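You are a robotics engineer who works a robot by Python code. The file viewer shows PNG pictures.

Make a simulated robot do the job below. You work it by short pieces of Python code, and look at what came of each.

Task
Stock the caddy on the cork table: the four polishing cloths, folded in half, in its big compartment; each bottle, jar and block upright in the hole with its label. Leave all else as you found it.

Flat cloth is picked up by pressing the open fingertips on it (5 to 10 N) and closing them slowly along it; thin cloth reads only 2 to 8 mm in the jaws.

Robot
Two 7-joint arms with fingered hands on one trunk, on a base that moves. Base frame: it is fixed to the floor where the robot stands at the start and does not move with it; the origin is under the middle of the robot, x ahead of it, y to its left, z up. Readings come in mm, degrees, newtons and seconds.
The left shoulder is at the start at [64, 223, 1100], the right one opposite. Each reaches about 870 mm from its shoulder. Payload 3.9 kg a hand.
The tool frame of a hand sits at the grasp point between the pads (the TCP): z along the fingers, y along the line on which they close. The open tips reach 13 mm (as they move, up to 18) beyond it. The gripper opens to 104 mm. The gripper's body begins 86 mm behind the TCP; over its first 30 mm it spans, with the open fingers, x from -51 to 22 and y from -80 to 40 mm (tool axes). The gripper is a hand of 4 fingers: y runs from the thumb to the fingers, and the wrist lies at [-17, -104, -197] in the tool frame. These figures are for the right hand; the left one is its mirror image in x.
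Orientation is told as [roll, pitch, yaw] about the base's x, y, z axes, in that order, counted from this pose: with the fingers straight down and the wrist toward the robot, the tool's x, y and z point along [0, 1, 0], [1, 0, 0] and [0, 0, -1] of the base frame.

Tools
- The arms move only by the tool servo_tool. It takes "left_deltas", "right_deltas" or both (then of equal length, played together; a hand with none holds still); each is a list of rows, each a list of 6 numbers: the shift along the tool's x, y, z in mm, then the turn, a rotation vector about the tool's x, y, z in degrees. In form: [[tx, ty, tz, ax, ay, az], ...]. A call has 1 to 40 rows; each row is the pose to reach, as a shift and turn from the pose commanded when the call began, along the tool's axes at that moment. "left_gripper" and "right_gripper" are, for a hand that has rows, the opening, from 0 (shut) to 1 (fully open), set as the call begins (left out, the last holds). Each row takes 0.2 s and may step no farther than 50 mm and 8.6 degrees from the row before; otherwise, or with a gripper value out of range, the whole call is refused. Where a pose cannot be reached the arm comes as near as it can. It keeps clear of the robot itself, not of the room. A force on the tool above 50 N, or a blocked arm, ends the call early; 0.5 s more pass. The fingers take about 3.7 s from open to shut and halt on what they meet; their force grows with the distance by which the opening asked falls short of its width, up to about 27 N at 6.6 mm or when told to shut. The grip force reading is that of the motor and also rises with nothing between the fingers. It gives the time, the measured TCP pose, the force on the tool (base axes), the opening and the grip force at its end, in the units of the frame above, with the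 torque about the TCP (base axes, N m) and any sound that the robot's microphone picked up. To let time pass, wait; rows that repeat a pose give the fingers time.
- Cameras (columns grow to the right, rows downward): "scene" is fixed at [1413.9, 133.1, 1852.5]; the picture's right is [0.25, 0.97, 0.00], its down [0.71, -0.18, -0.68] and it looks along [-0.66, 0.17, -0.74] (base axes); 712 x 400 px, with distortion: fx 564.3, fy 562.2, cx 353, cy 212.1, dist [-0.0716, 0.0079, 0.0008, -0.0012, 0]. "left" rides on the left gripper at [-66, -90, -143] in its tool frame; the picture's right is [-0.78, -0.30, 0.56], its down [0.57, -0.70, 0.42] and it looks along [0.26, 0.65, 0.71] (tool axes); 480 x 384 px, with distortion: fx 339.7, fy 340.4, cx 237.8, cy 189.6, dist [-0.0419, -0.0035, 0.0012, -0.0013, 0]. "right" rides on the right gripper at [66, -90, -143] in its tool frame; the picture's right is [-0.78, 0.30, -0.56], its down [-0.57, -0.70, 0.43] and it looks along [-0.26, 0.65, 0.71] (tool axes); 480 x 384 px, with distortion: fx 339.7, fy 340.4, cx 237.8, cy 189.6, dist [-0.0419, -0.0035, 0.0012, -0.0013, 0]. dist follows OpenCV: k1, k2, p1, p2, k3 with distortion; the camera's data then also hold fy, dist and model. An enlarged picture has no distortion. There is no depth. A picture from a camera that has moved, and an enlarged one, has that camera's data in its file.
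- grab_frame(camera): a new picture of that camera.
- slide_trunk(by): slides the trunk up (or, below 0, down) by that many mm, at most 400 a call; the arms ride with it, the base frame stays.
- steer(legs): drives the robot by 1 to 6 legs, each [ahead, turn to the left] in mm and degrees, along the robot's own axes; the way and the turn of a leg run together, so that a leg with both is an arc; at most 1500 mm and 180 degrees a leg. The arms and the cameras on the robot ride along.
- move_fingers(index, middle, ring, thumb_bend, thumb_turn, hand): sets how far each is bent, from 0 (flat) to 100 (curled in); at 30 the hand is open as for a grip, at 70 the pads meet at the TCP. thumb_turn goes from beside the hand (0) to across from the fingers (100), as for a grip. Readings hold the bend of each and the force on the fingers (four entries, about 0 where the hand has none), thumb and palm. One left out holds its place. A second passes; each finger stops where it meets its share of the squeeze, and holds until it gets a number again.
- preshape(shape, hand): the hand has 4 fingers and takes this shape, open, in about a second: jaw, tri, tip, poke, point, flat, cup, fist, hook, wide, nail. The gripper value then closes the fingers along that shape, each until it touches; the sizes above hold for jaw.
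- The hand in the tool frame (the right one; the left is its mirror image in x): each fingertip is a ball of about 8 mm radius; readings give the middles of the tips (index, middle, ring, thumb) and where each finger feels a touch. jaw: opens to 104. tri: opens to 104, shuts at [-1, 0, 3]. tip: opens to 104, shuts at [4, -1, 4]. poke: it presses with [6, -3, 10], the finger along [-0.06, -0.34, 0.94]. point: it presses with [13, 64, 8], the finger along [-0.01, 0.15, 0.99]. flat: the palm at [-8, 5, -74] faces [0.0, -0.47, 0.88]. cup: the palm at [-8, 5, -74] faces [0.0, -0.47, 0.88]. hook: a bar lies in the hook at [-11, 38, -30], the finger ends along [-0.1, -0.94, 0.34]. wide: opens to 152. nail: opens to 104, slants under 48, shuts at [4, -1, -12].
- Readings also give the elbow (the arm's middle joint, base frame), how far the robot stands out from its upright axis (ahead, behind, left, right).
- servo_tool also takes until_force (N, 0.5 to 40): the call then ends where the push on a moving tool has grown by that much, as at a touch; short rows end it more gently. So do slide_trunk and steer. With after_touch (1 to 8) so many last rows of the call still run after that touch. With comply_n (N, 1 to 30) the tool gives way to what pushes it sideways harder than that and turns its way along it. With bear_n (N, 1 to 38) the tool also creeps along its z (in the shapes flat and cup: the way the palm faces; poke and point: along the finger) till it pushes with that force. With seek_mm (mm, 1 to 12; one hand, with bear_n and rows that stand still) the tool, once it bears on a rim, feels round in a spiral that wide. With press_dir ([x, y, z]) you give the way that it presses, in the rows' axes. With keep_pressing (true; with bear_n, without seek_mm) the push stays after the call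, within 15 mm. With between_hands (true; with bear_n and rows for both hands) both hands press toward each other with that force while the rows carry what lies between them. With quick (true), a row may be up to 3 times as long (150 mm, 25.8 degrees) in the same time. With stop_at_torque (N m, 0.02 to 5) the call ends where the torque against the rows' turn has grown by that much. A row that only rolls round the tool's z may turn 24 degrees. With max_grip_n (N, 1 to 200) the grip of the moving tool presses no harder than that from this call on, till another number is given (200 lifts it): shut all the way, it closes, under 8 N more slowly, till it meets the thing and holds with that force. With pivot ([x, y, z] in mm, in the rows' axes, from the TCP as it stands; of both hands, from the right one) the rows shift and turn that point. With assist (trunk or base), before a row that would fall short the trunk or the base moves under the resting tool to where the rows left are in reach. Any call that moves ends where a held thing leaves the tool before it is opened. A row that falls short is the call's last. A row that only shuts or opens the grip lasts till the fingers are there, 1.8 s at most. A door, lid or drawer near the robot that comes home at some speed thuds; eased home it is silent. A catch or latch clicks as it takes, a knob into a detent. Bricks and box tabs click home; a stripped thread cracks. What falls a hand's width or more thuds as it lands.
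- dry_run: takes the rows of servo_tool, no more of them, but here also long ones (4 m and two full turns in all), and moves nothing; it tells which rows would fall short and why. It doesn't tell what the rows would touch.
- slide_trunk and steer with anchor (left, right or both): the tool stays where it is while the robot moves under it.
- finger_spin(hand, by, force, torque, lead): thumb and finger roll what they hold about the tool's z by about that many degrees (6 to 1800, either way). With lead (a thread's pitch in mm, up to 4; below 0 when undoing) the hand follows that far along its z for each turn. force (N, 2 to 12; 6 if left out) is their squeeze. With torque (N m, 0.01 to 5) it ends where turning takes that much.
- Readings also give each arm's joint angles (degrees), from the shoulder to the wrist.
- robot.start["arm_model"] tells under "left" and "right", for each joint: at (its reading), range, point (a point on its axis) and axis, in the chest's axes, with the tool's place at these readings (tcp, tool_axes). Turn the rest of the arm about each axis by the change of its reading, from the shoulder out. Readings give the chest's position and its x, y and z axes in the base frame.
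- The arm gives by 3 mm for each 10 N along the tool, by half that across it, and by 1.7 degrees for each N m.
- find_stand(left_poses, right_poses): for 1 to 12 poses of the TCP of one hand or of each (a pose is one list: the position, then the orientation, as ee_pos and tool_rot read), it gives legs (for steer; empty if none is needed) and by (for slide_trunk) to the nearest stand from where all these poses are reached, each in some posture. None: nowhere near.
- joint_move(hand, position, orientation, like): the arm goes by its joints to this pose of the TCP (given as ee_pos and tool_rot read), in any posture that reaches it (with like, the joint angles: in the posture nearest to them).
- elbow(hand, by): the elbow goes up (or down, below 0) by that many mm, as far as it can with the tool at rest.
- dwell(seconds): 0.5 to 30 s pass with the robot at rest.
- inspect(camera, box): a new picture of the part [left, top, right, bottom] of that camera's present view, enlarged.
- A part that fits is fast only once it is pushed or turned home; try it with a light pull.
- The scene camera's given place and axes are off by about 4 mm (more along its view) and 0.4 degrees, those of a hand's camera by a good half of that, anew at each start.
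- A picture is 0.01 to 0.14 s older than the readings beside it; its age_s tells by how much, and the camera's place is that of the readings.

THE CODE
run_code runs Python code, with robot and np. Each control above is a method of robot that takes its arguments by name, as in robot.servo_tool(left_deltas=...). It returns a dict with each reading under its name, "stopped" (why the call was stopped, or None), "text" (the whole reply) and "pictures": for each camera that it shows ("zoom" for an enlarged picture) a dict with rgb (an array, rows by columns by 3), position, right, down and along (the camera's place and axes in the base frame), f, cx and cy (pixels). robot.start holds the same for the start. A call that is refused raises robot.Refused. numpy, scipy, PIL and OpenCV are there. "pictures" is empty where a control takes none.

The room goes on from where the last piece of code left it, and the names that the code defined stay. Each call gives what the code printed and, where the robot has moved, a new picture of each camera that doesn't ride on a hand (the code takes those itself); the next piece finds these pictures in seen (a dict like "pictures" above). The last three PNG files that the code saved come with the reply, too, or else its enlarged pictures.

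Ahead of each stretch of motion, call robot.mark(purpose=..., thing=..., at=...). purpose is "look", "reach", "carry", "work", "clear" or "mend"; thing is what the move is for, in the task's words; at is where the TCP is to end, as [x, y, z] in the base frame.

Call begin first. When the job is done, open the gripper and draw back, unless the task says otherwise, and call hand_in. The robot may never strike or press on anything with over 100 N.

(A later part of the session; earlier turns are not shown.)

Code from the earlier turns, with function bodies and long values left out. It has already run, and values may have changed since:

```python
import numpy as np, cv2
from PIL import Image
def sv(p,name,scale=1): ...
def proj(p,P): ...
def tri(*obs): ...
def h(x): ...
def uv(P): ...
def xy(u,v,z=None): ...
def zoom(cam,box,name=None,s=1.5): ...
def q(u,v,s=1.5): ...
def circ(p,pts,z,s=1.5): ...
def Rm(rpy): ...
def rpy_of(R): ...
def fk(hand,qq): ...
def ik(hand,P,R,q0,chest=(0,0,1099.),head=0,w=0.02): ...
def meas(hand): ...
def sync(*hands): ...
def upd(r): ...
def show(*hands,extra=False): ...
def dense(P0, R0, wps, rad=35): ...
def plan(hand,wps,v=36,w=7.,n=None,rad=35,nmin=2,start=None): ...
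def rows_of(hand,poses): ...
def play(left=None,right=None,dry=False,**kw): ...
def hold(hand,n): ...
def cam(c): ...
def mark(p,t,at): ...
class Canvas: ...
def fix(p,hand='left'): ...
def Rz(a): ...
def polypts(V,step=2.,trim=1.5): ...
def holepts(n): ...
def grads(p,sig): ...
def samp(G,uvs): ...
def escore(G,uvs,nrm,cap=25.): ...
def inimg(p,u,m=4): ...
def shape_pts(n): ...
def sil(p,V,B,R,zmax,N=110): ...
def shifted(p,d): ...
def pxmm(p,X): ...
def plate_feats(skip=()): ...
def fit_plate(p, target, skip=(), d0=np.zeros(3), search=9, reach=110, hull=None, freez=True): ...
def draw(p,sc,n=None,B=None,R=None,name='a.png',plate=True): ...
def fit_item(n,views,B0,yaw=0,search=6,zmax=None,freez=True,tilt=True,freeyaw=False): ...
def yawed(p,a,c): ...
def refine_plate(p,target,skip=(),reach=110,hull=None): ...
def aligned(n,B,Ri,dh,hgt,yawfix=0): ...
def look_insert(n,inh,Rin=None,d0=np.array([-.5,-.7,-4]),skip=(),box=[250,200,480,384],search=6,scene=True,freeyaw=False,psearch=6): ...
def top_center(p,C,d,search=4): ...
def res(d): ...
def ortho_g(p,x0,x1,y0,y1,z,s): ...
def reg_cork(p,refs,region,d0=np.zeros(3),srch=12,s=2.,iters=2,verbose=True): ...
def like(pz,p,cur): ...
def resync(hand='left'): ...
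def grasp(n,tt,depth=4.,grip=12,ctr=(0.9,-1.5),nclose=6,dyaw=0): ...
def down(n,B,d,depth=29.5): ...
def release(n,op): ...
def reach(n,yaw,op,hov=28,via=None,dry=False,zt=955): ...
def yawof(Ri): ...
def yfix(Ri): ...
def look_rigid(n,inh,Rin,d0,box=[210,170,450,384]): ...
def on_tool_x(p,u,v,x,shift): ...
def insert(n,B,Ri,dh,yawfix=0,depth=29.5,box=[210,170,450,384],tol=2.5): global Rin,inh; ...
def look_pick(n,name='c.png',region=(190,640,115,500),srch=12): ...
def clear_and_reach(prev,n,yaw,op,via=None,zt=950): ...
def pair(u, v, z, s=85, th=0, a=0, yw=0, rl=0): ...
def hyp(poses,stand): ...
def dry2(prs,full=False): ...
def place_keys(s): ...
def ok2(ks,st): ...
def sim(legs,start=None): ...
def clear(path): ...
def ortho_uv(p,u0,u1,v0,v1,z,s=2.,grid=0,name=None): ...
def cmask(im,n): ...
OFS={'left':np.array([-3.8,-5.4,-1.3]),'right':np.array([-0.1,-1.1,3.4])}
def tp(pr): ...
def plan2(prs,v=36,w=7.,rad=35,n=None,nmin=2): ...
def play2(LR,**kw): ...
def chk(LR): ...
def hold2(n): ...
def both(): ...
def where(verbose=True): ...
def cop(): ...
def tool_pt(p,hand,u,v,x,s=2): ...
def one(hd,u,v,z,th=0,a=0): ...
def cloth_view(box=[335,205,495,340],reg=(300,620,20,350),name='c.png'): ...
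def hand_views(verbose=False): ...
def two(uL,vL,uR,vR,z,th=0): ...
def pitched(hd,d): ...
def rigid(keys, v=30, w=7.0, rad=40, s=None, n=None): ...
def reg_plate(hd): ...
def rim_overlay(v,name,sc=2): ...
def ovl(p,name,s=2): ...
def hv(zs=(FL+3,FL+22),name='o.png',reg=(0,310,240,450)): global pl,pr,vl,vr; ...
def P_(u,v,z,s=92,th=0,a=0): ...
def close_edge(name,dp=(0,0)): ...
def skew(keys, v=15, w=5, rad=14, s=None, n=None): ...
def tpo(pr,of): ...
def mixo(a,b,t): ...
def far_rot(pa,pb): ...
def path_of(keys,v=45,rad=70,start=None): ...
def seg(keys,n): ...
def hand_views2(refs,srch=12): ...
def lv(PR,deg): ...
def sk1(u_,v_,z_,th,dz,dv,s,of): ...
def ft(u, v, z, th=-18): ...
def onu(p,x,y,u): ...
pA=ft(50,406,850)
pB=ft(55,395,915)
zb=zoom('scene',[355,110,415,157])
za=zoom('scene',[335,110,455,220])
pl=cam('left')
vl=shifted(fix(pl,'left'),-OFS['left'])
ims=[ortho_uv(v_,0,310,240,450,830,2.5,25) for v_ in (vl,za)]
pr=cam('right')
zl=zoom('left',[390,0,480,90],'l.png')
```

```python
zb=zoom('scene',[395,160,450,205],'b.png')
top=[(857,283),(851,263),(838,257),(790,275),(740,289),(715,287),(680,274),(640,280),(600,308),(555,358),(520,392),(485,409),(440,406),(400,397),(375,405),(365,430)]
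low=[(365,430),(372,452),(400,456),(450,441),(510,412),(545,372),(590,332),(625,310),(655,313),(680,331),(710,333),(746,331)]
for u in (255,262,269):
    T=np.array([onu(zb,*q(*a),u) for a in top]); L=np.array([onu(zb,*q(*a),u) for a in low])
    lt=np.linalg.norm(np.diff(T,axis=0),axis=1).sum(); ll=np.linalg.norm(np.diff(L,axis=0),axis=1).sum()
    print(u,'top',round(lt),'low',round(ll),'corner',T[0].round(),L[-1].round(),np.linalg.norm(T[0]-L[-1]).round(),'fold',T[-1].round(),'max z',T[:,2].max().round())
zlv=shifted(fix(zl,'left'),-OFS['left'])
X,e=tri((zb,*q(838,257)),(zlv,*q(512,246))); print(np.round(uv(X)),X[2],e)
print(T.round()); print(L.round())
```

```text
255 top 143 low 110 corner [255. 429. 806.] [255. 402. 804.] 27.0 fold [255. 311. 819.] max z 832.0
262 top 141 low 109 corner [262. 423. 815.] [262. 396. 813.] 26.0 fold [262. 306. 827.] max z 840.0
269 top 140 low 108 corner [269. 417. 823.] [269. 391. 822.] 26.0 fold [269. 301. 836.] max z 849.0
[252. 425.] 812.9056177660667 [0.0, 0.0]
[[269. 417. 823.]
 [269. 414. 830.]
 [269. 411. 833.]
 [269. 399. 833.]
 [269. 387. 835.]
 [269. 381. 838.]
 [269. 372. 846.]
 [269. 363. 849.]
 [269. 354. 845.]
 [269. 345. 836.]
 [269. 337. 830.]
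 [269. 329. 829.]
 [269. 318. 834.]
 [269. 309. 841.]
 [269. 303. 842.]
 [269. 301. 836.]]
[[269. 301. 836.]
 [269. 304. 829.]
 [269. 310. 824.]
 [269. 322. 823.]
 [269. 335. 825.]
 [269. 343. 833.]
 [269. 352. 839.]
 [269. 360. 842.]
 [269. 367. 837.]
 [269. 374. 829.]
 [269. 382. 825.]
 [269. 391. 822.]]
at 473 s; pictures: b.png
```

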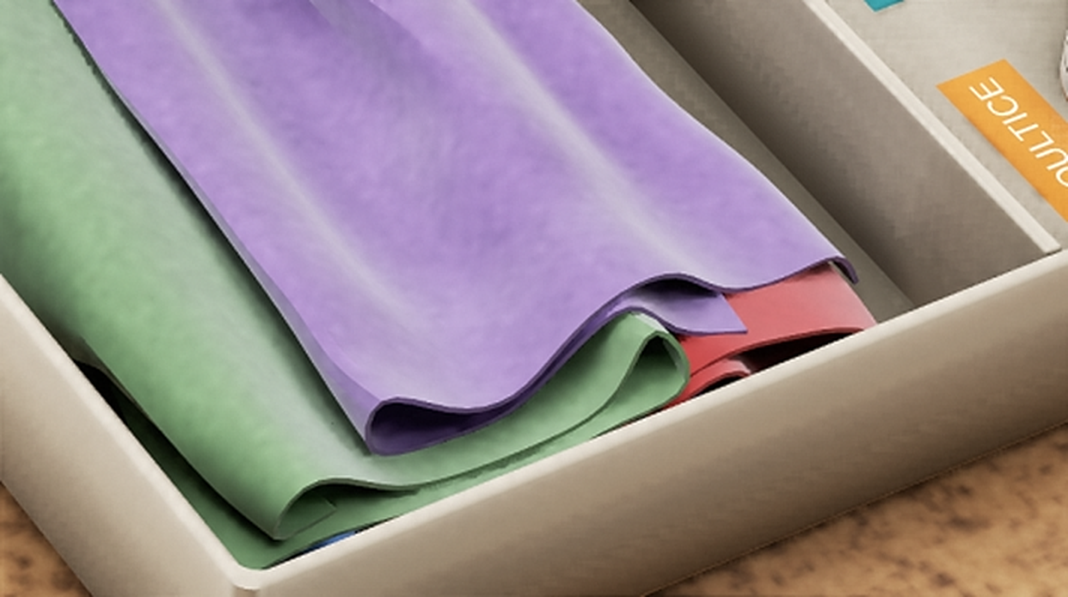

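```python
for tgt in [(60,170,990,-8),(60,200,990,-10),(30,190,990,-10),(100,180,980,-5)]:
    pe=one('left',*tgt)
    ps=plan('left',[pe],v=25)
    print(tgt,len(ps),play(left=ps,dry=True)[:400]); print()
```

```text
(60, 170, 990, -8) 11 every row is in reach
left fingertips at the last pose, as now bent (base frame): [[285.0, 396.0, 984.0], [262.0, 393.0, 983.0], [257.0, 333.0, 1049.0], [300.0, 281.0, 1002.0]]

(60, 200, 990, -10) 9 every row is in reach
left fingertips at the last pose, as now bent (base frame): [[279.0, 425.0, 982.0], [256.0, 421.0, 980.0], [250.0, 364.0, 1049.0], [293.0, 310.0, 1004.0]]

(30, 190, 990, -10) 10 every row is in reach
left fingertips at the last pose, as now bent (base frame): [[252.0, 408.0, 982.0], [229.0, 405.0, 981.0], [223.0, 347.0, 1049.0], [266.0, 294.0, 1004.0]]

(100, 180, 980, -5) 10 every row is in reach
left fingertips at the last pose, as now bent (base frame): [[322.0, 415.0, 977.0], [299.0, 412.0, 975.0], [294.0, 349.0, 1039.0], [337.0, 299.0, 989.0]]
at 473 s; pictures: scene
```

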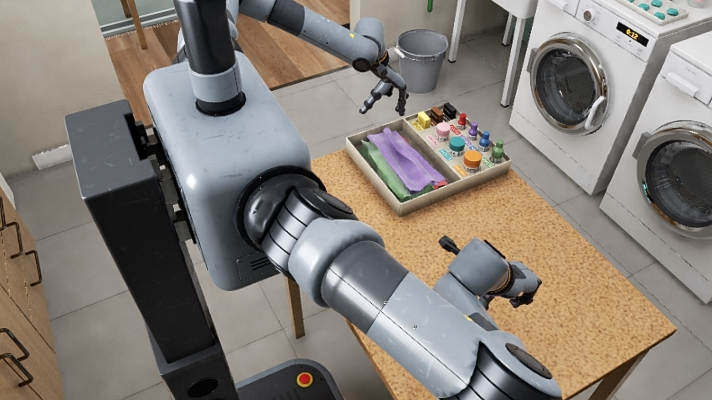

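```python
pe=one('left',70,185,985,-8)
mark('clear','caddy',pe[0])
r=play(left=plan('left',[pe],v=25))
show('left','right')
zoom('scene',[335,95,520,220],'a.png')
pl=cam('left'); sv(pl,'l.png',2)
Image.fromarray(np.concatenate([np.asarray(robot.start['pictures']['scene']['rgb']),np.asarray(cam('scene')['rgb'])],0).astype(np.uint8)).resize((1068,1200),Image.LANCZOS).save('b.png')
```

```text
t 475.5 stopped: None
  left [292.5, 355.7, 989.8] [0.1, 8.2, 103.0] F [-0.2, 0.6, 0.1] gap 102.0 grip 0.0 | cmd [293.2 355.6 989. ] [  0.    8.  103.3]
    tips [[-12.4, 56.5, 3.3], [11.1, 59.0, 4.4], [30.0, -6.7, -53.6], [0.0, -61.0, 1.7]] ff [0.0, 0.0, 0.0, 0.0, 0.1, 0.0] 
    q [34.0, 121.3, -81.5, 138.2, 31.9, -21.9, 74.2] elbow [272.0, 20.8, 1436.0]
  right [902.6, 551.2, 954.0] [-0.3, 0.1, 103.4] F [0.0, -0.3, -0.1] gap 83.7 grip 0.2 | cmd [902.7 550.8 954.5] [  0.    0.  103.3]
    tips [[10.5, 50.0, 4.1], [-10.4, 49.4, 3.7], [-30.1, -7.6, -53.6], [0.1, -50.0, 3.2]] ff [0.0, 0.1, 0.1, 0.1, 0.0, 0.2] 
    q [47.2, 91.6, -92.2, 136.0, 8.7, -47.6, 95.8] elbow [1215.1, 329.0, 1328.1]
at 475 s; pictures: scene, a.png, l.png, b.png
```

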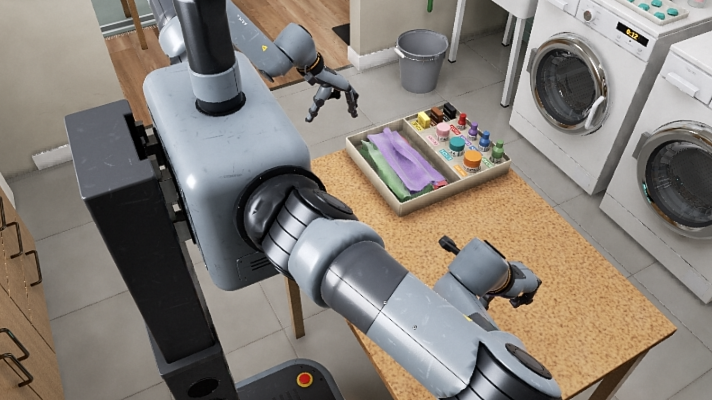

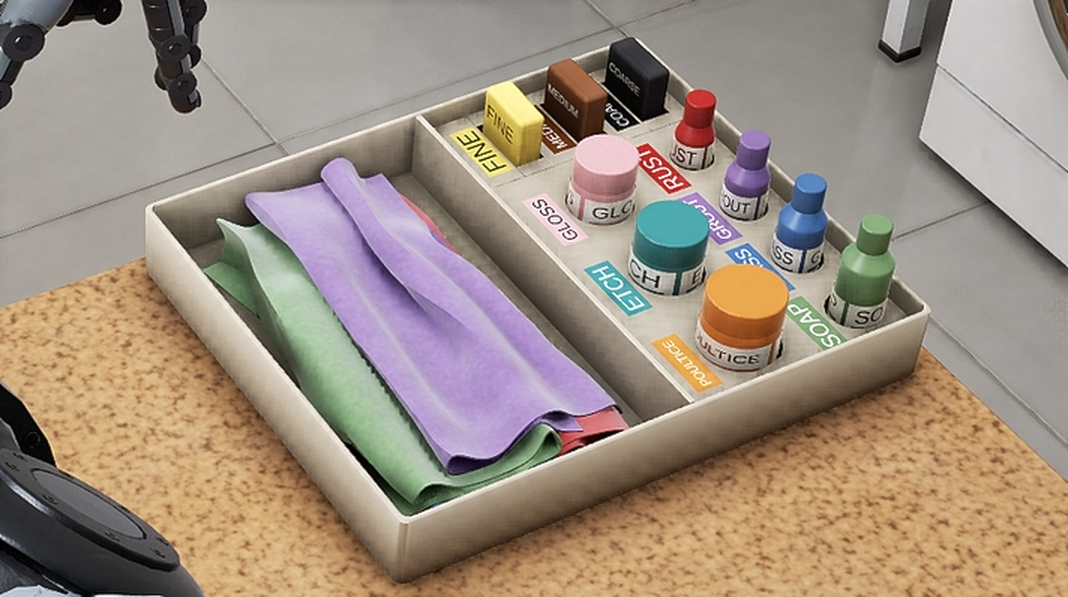

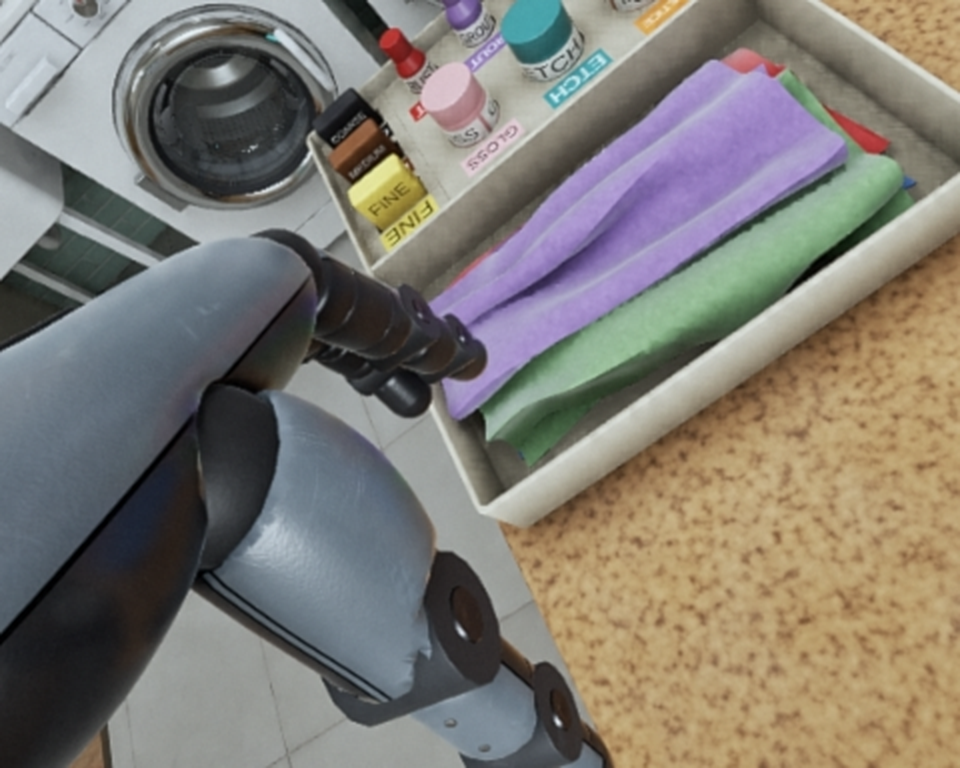

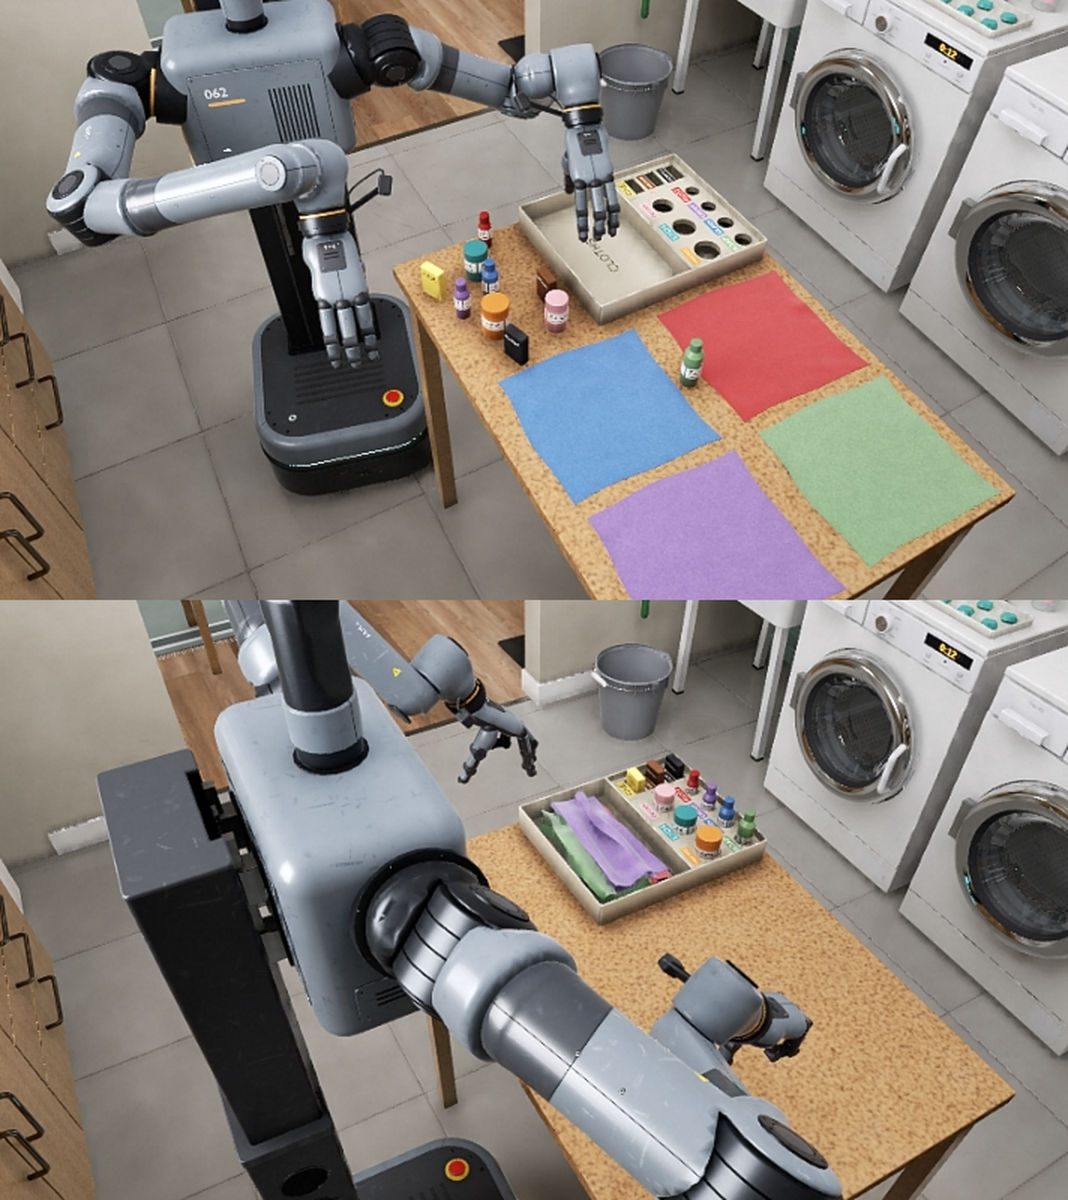

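Request:
hand_in()

```text
Handed in.
```

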